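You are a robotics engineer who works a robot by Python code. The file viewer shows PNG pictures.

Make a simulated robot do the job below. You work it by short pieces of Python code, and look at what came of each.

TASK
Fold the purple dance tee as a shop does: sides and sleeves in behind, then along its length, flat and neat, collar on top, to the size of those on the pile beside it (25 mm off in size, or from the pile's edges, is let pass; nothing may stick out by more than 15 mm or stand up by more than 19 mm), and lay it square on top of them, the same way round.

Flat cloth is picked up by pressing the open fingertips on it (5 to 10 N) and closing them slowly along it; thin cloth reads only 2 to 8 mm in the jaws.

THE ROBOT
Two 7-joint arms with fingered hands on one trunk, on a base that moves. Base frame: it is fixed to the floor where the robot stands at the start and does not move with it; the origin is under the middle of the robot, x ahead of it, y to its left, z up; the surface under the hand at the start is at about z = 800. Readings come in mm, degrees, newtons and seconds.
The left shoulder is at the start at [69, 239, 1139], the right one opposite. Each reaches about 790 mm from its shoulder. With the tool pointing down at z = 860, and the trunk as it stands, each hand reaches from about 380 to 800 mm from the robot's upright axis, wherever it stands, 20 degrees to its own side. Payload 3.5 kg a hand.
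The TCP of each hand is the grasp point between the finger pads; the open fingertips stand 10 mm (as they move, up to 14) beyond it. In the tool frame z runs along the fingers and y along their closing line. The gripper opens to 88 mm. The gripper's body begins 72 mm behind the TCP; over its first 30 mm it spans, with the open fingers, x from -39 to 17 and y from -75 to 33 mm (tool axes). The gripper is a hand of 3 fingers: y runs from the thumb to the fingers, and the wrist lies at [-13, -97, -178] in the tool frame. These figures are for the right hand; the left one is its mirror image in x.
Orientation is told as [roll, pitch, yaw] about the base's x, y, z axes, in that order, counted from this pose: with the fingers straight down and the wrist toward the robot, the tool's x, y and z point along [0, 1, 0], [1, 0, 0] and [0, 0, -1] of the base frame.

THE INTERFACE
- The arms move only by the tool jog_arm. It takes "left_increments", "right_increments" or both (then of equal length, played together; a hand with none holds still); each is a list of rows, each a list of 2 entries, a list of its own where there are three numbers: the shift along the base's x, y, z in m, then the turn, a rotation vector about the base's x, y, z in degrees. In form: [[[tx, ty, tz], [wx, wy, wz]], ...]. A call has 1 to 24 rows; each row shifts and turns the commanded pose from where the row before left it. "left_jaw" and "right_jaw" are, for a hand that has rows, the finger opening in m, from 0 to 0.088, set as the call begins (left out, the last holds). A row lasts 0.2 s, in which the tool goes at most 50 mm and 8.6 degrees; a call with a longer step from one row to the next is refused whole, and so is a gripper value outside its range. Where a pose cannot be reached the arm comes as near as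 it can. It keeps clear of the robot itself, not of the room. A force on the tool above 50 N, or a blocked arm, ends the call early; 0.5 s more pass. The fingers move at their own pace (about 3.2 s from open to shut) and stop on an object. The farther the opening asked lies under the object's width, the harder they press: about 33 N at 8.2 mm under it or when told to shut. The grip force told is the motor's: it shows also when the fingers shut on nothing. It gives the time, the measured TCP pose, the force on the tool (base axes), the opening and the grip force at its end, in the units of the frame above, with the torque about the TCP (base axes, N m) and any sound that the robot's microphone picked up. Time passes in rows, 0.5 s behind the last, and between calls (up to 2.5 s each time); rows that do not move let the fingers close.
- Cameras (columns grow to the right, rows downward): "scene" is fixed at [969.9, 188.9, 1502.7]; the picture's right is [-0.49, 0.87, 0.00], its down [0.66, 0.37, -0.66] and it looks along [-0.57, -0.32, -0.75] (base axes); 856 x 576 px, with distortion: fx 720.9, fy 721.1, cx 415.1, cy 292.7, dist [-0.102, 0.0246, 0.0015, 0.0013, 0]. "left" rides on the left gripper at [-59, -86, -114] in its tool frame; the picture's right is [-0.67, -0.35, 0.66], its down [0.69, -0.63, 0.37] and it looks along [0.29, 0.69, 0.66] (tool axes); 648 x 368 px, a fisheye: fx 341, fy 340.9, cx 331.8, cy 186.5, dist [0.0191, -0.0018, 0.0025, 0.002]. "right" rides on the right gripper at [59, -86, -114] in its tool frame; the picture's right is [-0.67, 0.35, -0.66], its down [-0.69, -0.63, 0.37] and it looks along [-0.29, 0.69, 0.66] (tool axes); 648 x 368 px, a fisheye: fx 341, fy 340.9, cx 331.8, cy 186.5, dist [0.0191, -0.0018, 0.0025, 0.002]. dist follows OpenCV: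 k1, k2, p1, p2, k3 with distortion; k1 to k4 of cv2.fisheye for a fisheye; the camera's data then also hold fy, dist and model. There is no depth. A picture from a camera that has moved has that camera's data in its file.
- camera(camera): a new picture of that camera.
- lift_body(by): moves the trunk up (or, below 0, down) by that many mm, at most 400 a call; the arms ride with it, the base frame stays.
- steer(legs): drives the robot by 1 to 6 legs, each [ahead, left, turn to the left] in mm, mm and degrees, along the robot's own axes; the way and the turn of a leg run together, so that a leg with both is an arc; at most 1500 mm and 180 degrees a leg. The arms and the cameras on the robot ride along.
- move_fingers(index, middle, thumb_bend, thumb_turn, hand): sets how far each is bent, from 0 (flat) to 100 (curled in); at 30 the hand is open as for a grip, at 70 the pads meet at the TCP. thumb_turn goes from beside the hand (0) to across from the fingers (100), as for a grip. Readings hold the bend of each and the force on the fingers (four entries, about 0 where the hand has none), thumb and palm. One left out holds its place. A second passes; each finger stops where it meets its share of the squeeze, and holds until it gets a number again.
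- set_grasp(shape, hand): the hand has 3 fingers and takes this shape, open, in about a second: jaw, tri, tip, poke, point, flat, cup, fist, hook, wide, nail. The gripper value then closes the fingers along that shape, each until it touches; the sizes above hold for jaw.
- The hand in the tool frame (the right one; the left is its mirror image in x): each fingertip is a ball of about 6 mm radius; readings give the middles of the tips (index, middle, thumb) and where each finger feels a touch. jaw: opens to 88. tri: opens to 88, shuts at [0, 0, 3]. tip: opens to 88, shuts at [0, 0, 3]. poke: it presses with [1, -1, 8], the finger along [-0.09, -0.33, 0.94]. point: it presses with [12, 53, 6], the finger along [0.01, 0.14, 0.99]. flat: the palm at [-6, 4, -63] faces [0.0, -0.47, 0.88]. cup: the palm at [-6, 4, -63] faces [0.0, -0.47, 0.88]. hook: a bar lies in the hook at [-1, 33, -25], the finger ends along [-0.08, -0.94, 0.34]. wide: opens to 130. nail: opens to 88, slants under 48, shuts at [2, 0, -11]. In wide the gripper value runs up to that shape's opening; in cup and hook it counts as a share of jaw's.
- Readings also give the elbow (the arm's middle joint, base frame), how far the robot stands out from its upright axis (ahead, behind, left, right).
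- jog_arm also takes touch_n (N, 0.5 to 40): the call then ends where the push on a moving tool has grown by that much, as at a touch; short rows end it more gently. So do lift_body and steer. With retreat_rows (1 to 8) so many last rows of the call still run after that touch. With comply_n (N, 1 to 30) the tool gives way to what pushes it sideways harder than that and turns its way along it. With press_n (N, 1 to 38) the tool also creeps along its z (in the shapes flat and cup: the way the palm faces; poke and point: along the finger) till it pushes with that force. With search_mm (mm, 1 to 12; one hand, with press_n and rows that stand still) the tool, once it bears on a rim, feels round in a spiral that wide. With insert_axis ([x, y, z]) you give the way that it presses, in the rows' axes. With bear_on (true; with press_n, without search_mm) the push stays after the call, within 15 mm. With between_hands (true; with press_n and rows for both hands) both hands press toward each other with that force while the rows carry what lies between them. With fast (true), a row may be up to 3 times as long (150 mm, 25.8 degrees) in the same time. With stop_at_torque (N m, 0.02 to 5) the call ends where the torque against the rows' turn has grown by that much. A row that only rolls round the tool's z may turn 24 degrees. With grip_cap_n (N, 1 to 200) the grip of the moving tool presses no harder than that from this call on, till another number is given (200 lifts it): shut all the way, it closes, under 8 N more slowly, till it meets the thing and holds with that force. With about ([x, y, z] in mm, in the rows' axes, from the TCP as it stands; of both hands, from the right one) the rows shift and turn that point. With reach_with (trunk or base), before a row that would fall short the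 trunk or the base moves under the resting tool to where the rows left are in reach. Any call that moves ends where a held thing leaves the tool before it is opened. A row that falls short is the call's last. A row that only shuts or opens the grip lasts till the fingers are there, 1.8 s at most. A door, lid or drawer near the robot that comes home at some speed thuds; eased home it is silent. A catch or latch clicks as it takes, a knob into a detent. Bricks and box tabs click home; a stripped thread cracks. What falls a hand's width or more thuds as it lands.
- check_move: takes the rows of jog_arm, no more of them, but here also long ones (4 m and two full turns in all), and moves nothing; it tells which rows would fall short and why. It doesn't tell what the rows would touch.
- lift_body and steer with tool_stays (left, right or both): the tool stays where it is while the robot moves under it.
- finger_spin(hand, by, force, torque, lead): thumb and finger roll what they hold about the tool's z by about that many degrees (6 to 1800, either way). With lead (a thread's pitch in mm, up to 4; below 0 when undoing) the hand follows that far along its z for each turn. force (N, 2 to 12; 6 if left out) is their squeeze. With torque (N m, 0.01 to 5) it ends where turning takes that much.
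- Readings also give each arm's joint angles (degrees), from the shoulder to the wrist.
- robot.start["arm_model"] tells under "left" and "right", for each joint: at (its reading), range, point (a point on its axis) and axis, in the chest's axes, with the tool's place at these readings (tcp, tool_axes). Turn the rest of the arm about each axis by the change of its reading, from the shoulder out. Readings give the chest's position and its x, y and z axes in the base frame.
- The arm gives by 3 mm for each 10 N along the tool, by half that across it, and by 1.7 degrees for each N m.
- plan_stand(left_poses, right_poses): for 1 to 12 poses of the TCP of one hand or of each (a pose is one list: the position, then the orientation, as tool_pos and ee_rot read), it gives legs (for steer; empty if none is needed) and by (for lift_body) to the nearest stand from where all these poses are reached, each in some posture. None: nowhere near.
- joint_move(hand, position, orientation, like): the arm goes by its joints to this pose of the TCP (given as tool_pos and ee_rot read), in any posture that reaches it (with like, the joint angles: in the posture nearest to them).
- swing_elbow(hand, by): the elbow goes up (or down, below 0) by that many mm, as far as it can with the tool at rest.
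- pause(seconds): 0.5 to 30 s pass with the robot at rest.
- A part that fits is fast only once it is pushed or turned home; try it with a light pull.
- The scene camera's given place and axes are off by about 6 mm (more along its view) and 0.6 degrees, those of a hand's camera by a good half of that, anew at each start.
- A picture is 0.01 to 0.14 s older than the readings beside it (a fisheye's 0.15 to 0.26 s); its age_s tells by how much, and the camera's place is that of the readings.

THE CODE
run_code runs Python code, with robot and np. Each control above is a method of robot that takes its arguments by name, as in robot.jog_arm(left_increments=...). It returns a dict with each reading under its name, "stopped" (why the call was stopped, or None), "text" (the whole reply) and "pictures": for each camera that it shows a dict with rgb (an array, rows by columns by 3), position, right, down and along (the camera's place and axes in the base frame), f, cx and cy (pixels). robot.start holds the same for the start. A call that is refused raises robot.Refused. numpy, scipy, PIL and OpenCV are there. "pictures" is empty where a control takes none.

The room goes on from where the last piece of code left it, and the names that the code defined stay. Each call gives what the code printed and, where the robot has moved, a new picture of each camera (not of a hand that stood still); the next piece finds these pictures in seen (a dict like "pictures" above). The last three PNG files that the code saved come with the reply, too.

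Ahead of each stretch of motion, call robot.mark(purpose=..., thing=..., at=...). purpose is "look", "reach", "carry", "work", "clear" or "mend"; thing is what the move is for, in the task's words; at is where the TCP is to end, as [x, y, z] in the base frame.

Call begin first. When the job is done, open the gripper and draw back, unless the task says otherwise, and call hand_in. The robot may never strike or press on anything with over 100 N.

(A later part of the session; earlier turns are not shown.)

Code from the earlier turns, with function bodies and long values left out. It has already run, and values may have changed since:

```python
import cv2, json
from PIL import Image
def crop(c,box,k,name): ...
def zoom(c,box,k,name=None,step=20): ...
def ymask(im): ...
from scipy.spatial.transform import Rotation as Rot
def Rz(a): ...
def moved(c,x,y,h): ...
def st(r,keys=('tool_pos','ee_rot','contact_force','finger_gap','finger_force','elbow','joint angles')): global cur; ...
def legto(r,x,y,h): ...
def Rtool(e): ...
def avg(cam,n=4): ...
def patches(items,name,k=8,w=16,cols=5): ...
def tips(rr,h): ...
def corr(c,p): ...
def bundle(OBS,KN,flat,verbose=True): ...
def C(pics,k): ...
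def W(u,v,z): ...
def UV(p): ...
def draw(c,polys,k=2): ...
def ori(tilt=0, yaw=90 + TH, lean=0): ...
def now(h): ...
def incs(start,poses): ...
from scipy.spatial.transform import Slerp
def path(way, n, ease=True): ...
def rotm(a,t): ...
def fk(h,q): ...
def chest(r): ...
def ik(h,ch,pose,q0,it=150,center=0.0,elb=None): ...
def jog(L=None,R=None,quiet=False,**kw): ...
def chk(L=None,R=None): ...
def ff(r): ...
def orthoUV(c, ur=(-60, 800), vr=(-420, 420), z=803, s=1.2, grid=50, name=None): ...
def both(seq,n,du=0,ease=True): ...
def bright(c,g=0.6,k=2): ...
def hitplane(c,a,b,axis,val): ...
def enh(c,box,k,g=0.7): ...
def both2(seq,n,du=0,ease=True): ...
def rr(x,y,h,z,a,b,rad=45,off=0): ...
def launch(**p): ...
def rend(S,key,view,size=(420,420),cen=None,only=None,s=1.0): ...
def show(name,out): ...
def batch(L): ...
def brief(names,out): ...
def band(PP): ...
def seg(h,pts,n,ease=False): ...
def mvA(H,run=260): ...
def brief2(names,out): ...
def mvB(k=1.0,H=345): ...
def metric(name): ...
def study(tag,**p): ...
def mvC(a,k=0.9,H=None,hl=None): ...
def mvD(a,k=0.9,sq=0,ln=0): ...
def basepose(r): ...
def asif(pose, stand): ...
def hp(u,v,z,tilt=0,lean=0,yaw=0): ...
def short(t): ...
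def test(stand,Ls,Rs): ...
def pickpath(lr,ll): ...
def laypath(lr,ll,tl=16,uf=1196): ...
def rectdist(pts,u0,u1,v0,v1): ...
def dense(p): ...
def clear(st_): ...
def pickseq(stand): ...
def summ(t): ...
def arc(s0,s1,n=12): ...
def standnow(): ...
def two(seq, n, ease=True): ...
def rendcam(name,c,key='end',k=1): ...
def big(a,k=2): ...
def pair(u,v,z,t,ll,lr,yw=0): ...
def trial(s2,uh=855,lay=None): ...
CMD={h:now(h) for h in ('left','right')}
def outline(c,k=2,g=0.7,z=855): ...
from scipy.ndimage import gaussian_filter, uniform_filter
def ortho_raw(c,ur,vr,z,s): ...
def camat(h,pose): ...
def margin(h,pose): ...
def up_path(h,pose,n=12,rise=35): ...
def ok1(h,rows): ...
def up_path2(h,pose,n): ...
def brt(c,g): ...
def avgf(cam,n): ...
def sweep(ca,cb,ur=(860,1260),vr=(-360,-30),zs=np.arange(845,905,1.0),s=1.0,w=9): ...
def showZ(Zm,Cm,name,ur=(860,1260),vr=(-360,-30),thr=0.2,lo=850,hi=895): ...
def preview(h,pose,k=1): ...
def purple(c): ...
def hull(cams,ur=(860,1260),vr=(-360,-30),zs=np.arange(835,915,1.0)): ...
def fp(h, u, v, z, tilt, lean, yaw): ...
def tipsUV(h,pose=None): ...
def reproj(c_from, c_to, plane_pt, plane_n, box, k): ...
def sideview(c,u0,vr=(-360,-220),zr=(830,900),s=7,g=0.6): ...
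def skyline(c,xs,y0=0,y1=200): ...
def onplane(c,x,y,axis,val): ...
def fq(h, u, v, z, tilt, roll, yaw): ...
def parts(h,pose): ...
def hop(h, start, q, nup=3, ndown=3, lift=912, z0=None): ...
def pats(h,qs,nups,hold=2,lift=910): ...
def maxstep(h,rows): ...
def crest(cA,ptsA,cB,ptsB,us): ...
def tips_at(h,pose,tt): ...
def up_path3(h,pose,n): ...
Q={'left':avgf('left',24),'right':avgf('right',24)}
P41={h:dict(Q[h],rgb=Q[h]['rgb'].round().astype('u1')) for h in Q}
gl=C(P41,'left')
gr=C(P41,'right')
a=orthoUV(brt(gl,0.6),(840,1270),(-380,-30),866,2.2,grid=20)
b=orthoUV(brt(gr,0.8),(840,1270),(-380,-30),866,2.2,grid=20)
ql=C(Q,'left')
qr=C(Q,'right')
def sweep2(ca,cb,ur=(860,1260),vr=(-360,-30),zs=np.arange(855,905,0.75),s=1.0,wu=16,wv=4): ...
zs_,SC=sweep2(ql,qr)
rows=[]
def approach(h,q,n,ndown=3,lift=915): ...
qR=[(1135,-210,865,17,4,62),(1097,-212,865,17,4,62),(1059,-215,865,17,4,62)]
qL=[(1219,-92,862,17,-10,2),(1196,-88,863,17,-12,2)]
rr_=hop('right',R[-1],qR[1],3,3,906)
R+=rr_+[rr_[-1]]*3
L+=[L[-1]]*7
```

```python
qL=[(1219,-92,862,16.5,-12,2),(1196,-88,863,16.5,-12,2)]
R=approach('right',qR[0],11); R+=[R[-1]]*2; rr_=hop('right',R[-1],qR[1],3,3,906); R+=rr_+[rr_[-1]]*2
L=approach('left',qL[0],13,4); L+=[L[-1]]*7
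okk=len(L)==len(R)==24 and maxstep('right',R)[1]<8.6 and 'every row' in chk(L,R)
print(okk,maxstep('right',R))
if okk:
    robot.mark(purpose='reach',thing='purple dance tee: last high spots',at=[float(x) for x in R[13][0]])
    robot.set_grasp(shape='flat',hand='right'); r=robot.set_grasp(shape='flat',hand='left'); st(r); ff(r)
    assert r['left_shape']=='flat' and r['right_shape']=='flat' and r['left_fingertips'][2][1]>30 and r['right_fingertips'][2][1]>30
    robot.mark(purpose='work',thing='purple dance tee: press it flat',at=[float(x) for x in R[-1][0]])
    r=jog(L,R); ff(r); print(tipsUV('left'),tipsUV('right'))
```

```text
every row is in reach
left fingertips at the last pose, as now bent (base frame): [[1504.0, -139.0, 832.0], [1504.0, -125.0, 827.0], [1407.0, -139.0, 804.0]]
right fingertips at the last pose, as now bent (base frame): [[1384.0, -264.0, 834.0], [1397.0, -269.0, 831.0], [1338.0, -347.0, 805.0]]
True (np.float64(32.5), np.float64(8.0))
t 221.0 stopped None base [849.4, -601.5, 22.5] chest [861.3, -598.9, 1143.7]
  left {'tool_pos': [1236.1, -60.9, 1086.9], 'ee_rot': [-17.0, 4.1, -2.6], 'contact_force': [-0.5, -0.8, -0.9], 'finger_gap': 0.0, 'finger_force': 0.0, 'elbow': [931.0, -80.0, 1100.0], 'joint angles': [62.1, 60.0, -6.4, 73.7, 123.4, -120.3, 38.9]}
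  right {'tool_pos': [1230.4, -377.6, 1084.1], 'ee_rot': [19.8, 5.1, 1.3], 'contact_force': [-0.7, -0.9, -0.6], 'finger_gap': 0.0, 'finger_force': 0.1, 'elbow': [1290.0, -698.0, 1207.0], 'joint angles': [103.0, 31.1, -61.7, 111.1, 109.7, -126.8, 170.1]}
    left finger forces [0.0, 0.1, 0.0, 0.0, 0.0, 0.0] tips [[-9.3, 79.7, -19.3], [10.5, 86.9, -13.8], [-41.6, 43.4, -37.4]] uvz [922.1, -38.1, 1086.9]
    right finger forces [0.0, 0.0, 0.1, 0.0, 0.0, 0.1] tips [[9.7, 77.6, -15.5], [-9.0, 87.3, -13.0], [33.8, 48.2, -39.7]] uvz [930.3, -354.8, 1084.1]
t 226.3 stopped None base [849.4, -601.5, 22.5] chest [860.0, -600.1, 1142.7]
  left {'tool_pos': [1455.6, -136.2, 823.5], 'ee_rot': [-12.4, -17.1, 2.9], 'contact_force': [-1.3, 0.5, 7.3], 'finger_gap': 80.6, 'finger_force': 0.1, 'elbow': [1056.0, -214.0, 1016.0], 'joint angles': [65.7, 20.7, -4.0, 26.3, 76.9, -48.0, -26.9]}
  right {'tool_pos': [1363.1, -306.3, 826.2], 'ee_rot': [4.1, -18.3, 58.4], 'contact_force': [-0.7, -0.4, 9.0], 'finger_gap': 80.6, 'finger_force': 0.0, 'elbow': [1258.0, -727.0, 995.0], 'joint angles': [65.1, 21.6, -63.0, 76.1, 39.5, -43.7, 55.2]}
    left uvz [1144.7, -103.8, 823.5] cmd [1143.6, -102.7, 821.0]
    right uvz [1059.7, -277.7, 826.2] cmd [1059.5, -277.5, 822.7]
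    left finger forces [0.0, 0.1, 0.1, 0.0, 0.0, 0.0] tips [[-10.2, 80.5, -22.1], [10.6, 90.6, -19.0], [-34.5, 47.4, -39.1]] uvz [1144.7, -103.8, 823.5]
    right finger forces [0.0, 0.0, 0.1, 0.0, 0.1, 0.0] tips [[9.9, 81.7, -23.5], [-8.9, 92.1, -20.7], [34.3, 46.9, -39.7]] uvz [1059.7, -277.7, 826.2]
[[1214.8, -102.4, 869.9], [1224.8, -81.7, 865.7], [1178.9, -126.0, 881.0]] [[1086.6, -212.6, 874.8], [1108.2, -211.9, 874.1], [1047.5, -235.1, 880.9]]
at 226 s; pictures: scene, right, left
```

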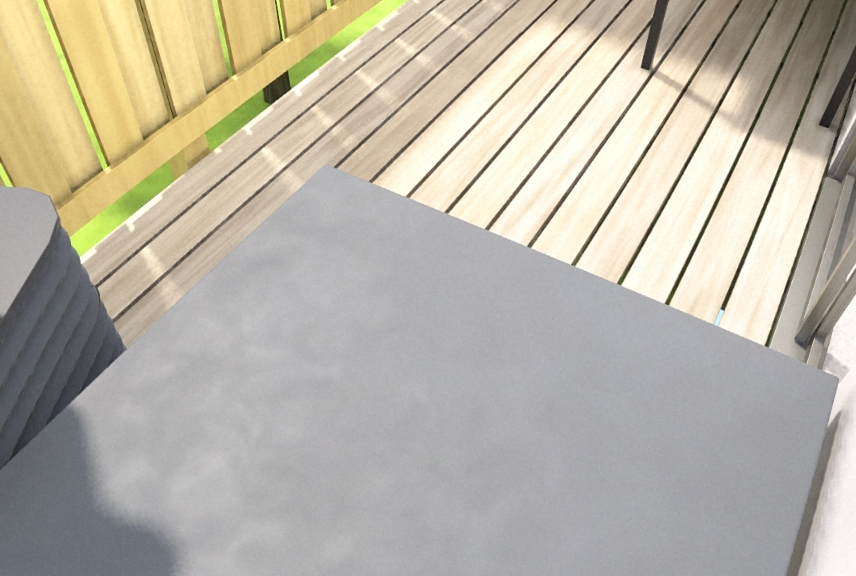

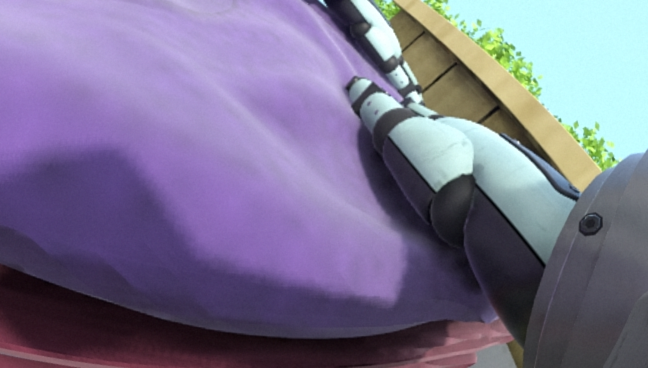

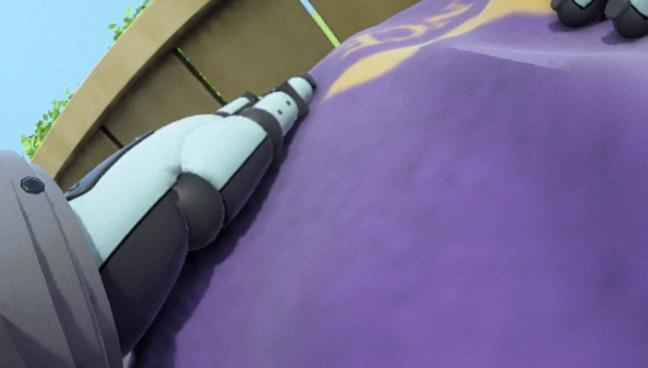

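```python
R=hop('right',CMD['right'],qR[2],3,3,906); R+=[R[-1]]*3
L=hop('left',CMD['left'],qL[1],3,3,902); L+=[L[-1]]*3
def retreat(h,s,pose,n):
    p0,R0=s; sl=Slerp([0,1],Rot.concatenate([R0,pose[1]])); d=pose[0]-p0
    return path([s,(p0+[0,0,40],sl(0.03)),(p0+d*[0.3,0.3,0.55],sl(0.4)),pose],n)
pl=hp(922,-38,1088,-4,-17,0); pr=hp(930,-355,1085,-5,20,5)
L+=retreat('left',L[-1],pl,15); R+=retreat('right',R[-1],pr,15)
print(len(L),maxstep('left',L),maxstep('right',R))
print([min(v[2] for v in parts('left',p).values()) for p in L[8:]],[min(v[2] for v in parts('right',p).values()) for p in R[8:]])
t=chk(L,R)
if 'every row' in t and maxstep('right',R)[1]<8.6:
    robot.mark(purpose='work',thing='purple dance tee: press it flat',at=[float(x) for x in R[8][0]])
    r=jog(L[:9],R[:9]); ff(r)
    robot.mark(purpose='clear',thing='purple dance tee',at=[float(x) for x in pr[0]])
    r=jog(L[9:],R[9:]); ff(r)
```

```text
24 (np.float64(30.6), np.float64(2.0)) (np.float64(25.4), np.float64(6.2))
[860, 874, 891, 910, 930, 951, 972, 993, 1012, 1030, 1046, 1060, 1072, 1082, 1089, 1095] [864, 875, 890, 906, 924, 944, 964, 984, 1003, 1021, 1037, 1052, 1064, 1075, 1083, 1090]
every row is in reach
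left fingertips at the last pose, as now bent (base frame): [[1319.0, -69.0, 1103.0], [1329.0, -51.0, 1094.0], [1286.0, -85.0, 1130.0]]
right fingertips at the last pose, as now bent (base frame): [[1314.0, -373.0, 1100.0], [1324.0, -390.0, 1091.0], [1281.0, -357.0, 1128.0]]
t 228.8 stopped None base [849.4, -601.5, 22.5] chest [860.8, -600.3, 1142.6]
  left {'tool_pos': [1432.6, -131.7, 823.2], 'ee_rot': [-12.4, -17.1, 3.0], 'contact_force': [0.4, -0.6, 5.0], 'finger_gap': 80.6, 'finger_force': 0.1, 'elbow': [1023.0, -201.0, 981.0], 'joint angles': [57.0, 23.4, -5.5, 42.6, 74.0, -52.4, -16.1]}
  right {'tool_pos': [1324.9, -308.0, 825.8], 'ee_rot': [4.2, -18.3, 58.3], 'contact_force': [-2.5, -2.2, 9.4], 'finger_gap': 0.0, 'finger_force': 0.0, 'elbow': [1251.0, -733.0, 980.0], 'joint angles': [62.0, 21.3, -62.8, 84.2, 34.6, -50.9, 62.6]}
    left uvz [1121.5, -100.3, 823.2] cmd [1120.6, -98.7, 822.0]
    right uvz [1021.6, -281.1, 825.8] cmd [1021.5, -280.5, 822.7]
    left finger forces [0.0, 0.1, 0.0, 0.1, 0.0, 0.0] tips [[-9.9, 83.5, -25.4], [9.6, 93.1, -23.2], [-34.5, 47.4, -39.1]] uvz [1121.5, -100.3, 823.2]
    right finger forces [0.0, 0.0, 0.0, 0.1, 0.1, 0.0] tips [[9.9, 81.7, -21.8], [-8.9, 92.1, -20.7], [34.3, 46.9, -39.7]] uvz [1021.6, -281.1, 825.8]
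t 232.3 stopped None base [849.4, -601.5, 22.5] chest [861.7, -598.7, 1141.9]
  left {'tool_pos': [1235.8, -61.2, 1086.4], 'ee_rot': [-16.8, 3.9, -2.7], 'contact_force': [-1.6, 0.4, -0.7], 'finger_gap': 80.6, 'finger_force': 0.0, 'elbow': [931.0, -80.0, 1097.0], 'joint angles': [62.1, 59.9, -5.8, 74.1, 123.3, -120.8, 39.2]}
  right {'tool_pos': [1230.0, -378.1, 1083.6], 'ee_rot': [20.0, 5.0, 2.4], 'contact_force': [-0.7, 0.4, -1.2], 'finger_gap': 0.0, 'finger_force': 0.1, 'elbow': [1292.0, -694.0, 1180.0], 'joint angles': [98.6, 28.8, -56.5, 111.4, 110.8, -134.2, 171.5]}
    left uvz [921.9, -38.4, 1086.4] cmd [922.0, -38.0, 1088.0]
    right uvz [929.9, -355.3, 1083.6] cmd [930.0, -355.0, 1085.0]
    left finger forces [0.0, 0.0, 0.0, 0.0, 0.1, 0.1] tips [[-10.1, 80.3, -21.1], [8.6, 89.4, -15.7], [-34.5, 47.4, -39.1]] uvz [921.9, -38.4, 1086.4]
    right finger forces [0.0, 0.1, 0.1, 0.0, 0.0, 0.0] tips [[9.7, 80.4, -20.5], [-9.0, 86.8, -13.3], [34.6, 47.8, -38.7]] uvz [929.9, -355.3, 1083.6]
at 232 s; pictures: scene, right, left
```

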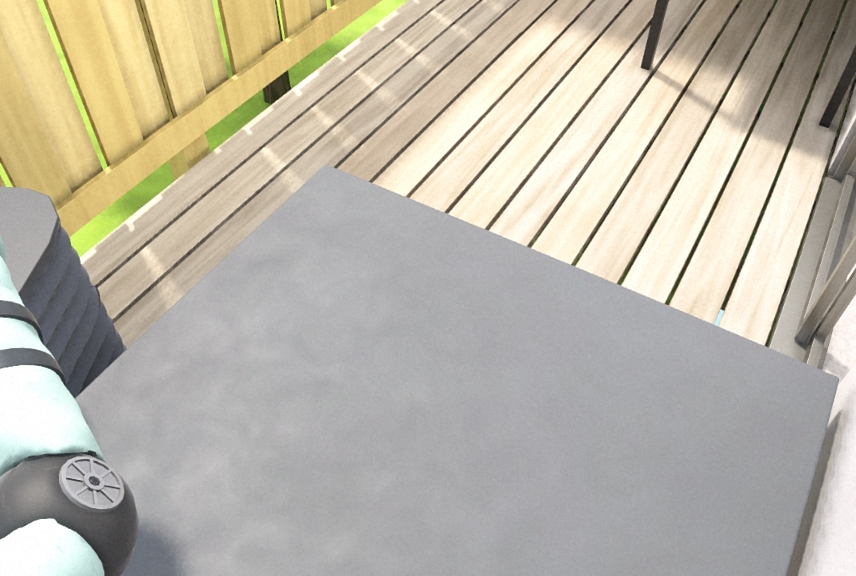

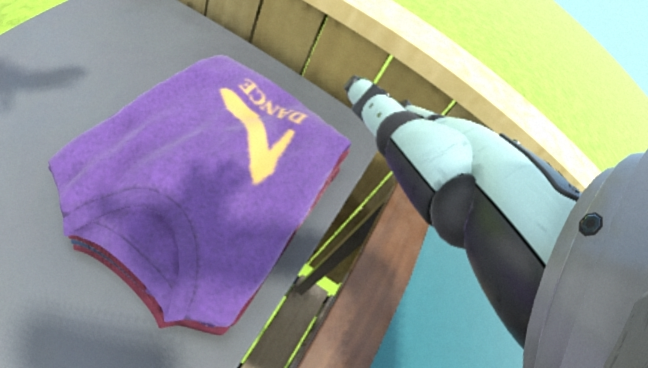

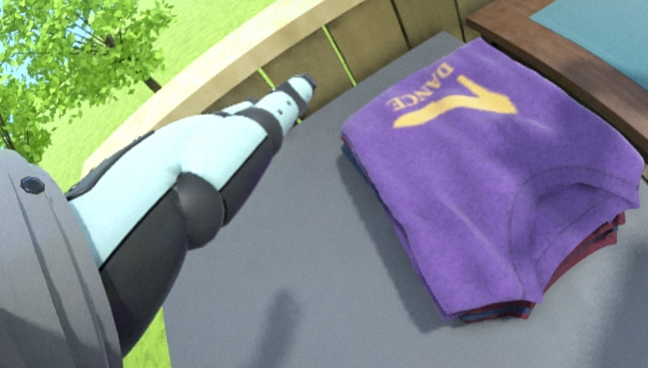

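```python
Q={'left':avgf('left',24),'right':avgf('right',24)}
P42={h:dict(Q[h],rgb=Q[h]['rgb'].round().astype('u1')) for h in Q}
gl=C(P42,'left'); gr=C(P42,'right'); ql=C(Q,'left'); qr=C(Q,'right')
a=orthoUV(brt(gl,0.6),(840,1270),(-380,-30),866,2.2,grid=20); b=orthoUV(brt(gr,0.8),(840,1270),(-380,-30),866,2.2,grid=20)
Image.fromarray(np.hstack([a,b])).save('o1.png')
zs_,SC=sweep2(ql,qr); rows=[]
for u in (935,975,1015,1050,1085,1120,1160,1190):
    sl=SC[:,:,u-860-8:u-860+8].mean(2)[::-1]
    im=cv2.applyColorMap(np.clip(sl/0.8*255,0,255).astype('u1'),cv2.COLORMAP_INFERNO)[...,::-1]
    im=cv2.resize(np.ascontiguousarray(im),(330*4,200),interpolation=cv2.INTER_LINEAR)
    for z in (860,870,880,890,900):
        y=int((zs_[-1]+0.375-z)/0.75*200/len(zs_)); cv2.line(im,(0,y),(1320,y),(90,160,90),1); cv2.putText(im,str(z),(0,y),0,0.4,(255,255,255),1)
    for v in range(-340,-30,40): cv2.putText(im,str(v),((-30-v)*4-15,195),0,0.4,(255,255,255),1)
    cv2.putText(im,f'u={u}',(1200,20),0,0.6,(255,255,255),2); rows.append(im)
Image.fromarray(np.vstack(rows)).save('z.png')
```

```text
at 232 s; pictures: o1.png, z.png
```

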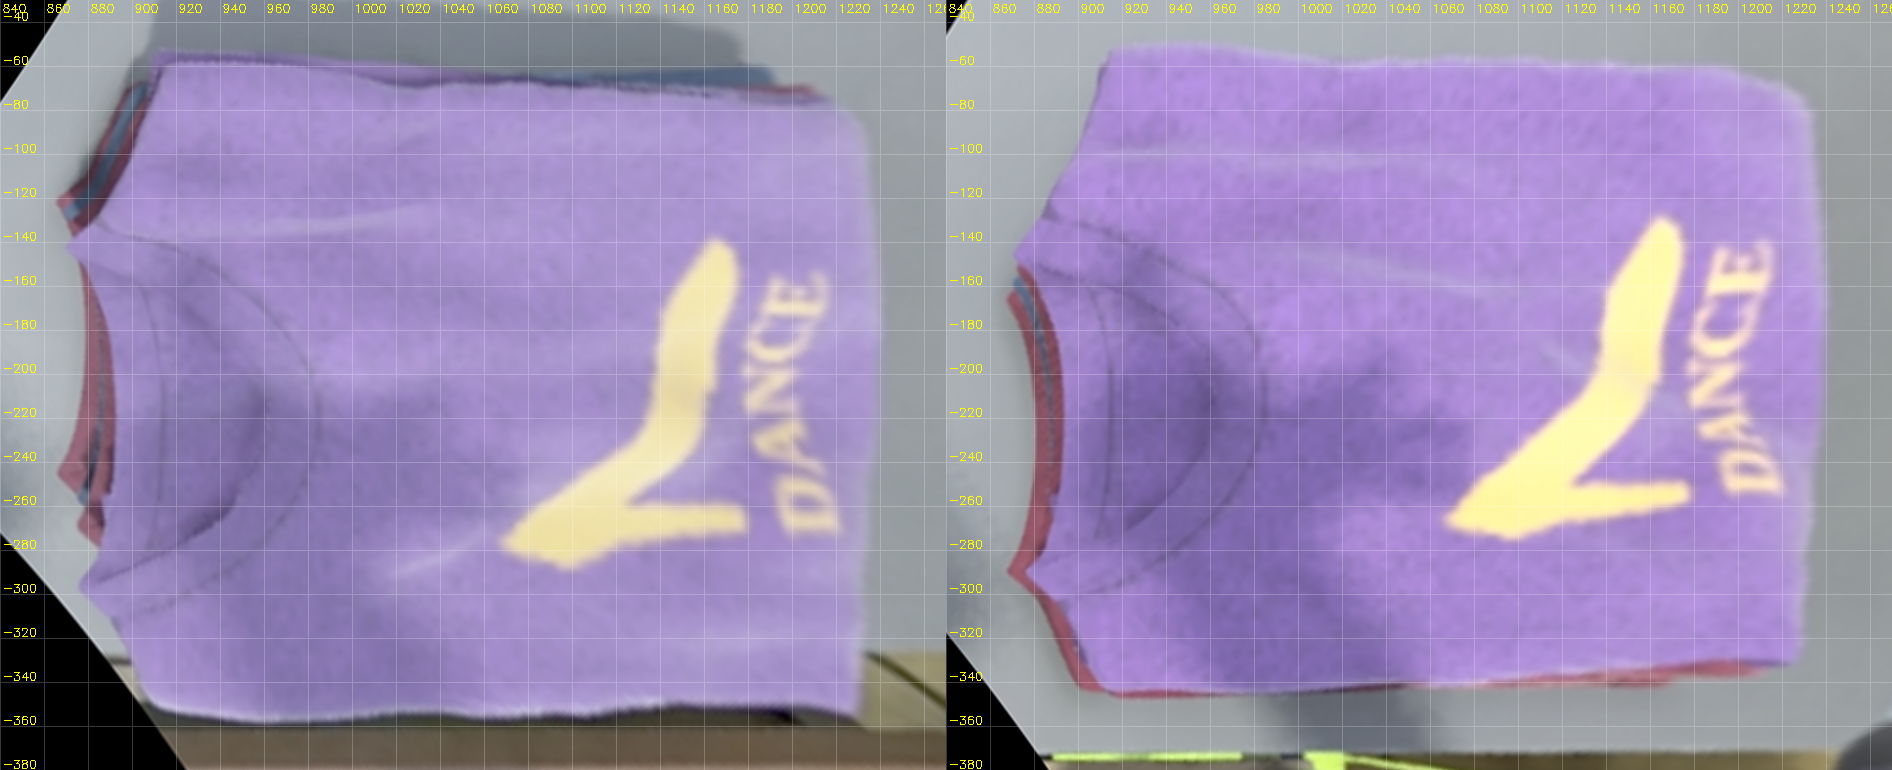

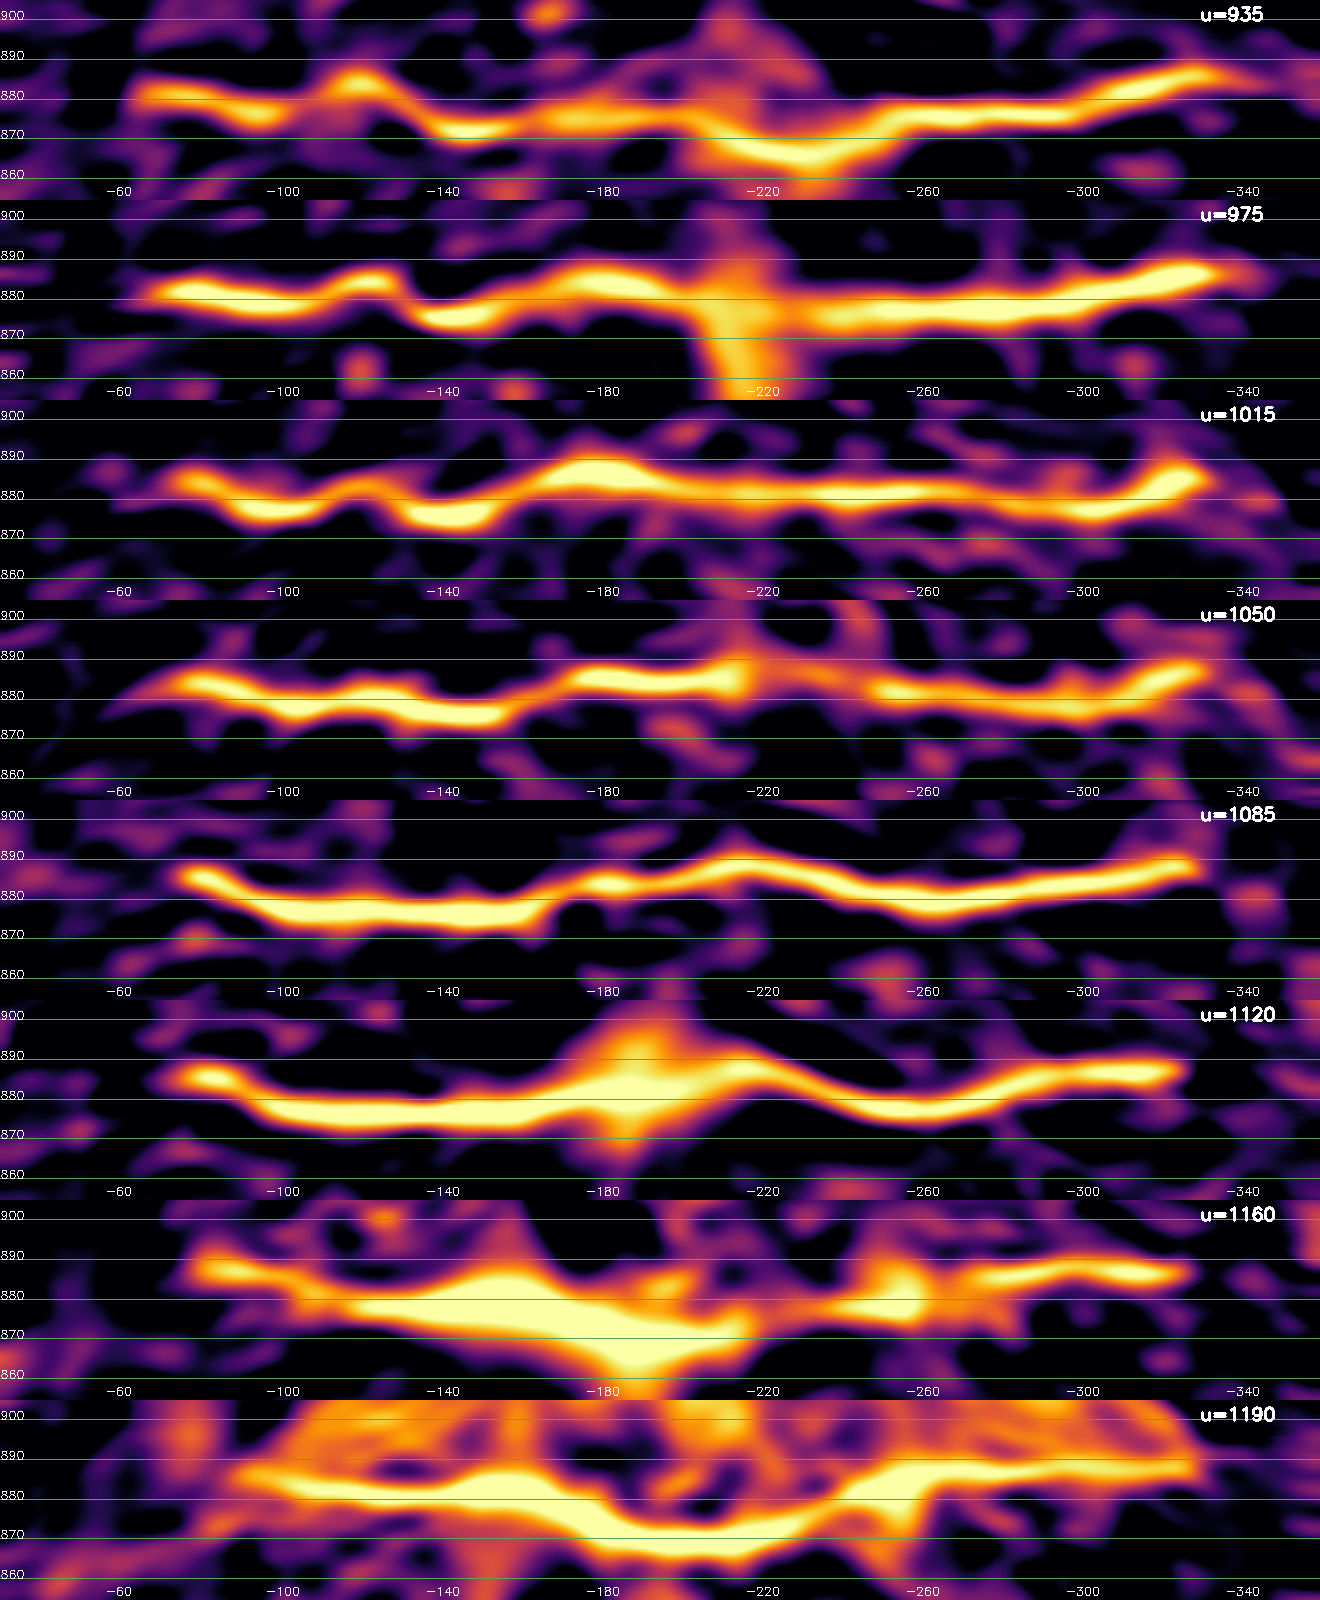

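```python
robot.mark(purpose='clear',thing='purple dance tee: grippers open, hands clear',at=[float(x) for x in CMD['right'][0]])
robot.set_grasp(shape='jaw',hand='left'); r=robot.set_grasp(shape='jaw',hand='right'); st(r); ff(r)
```

```text
t 234.2 stopped None base [849.4, -601.5, 22.5] chest [862.0, -598.6, 1141.5]
  left {'tool_pos': [1236.1, -61.3, 1086.7], 'ee_rot': [-16.8, 3.9, -2.6], 'contact_force': [-2.3, 0.5, -0.6], 'finger_gap': 85.7, 'finger_force': 0.1, 'elbow': [932.0, -80.0, 1097.0], 'joint angles': [62.2, 59.9, -5.9, 74.1, 123.4, -120.9, 39.3]}
  right {'tool_pos': [1230.0, -377.9, 1083.9], 'ee_rot': [20.0, 5.0, 2.6], 'contact_force': [-0.5, 0.3, -0.6], 'finger_gap': 83.2, 'finger_force': 0.1, 'elbow': [1292.0, -693.0, 1180.0], 'joint angles': [98.6, 28.8, -56.4, 111.4, 110.9, -134.3, 171.4]}
    left finger forces [0.0, 0.1, 0.0, 0.0, 0.0, 0.0] tips [[-4.4, 49.8, 1.6], [9.2, 50.1, 4.0], [-0.1, -49.8, 1.3]] uvz [922.2, -38.5, 1086.7]
    right finger forces [0.1, 0.0, 0.0, 0.0, 0.0, 0.1] tips [[4.9, 51.3, 1.6], [-8.8, 50.9, 3.6], [7.5, -42.6, 2.9]] uvz [929.9, -355.1, 1083.9]
at 234 s; pictures: scene, right, left
```

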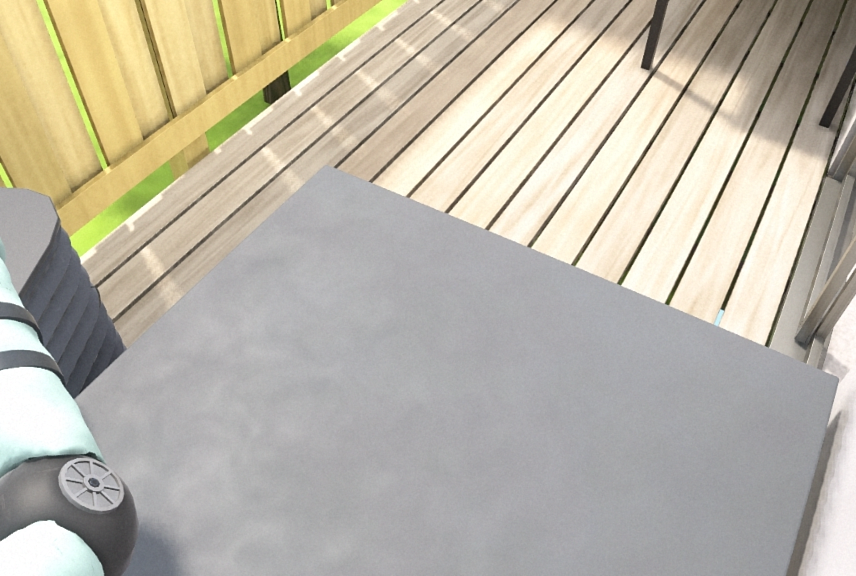

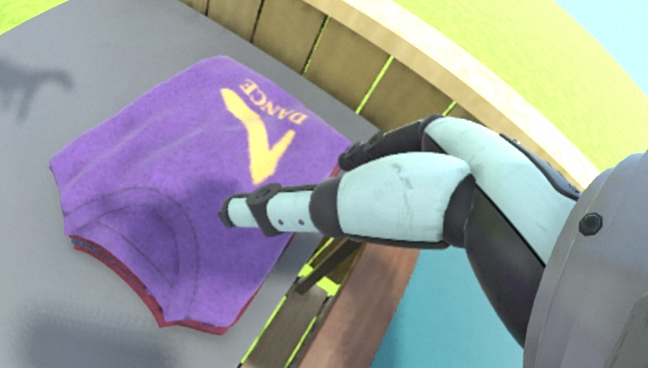

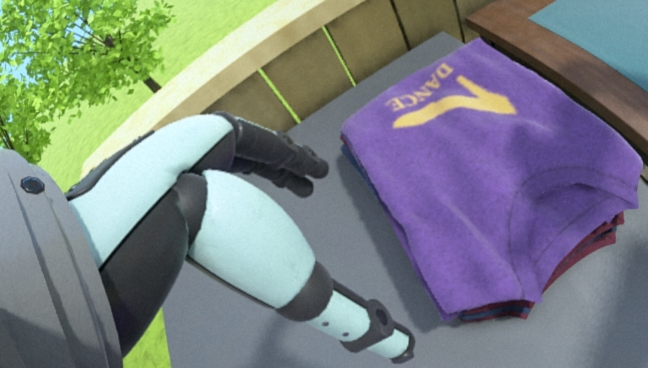

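Request:
hand_in()

```text
Handed in.
```

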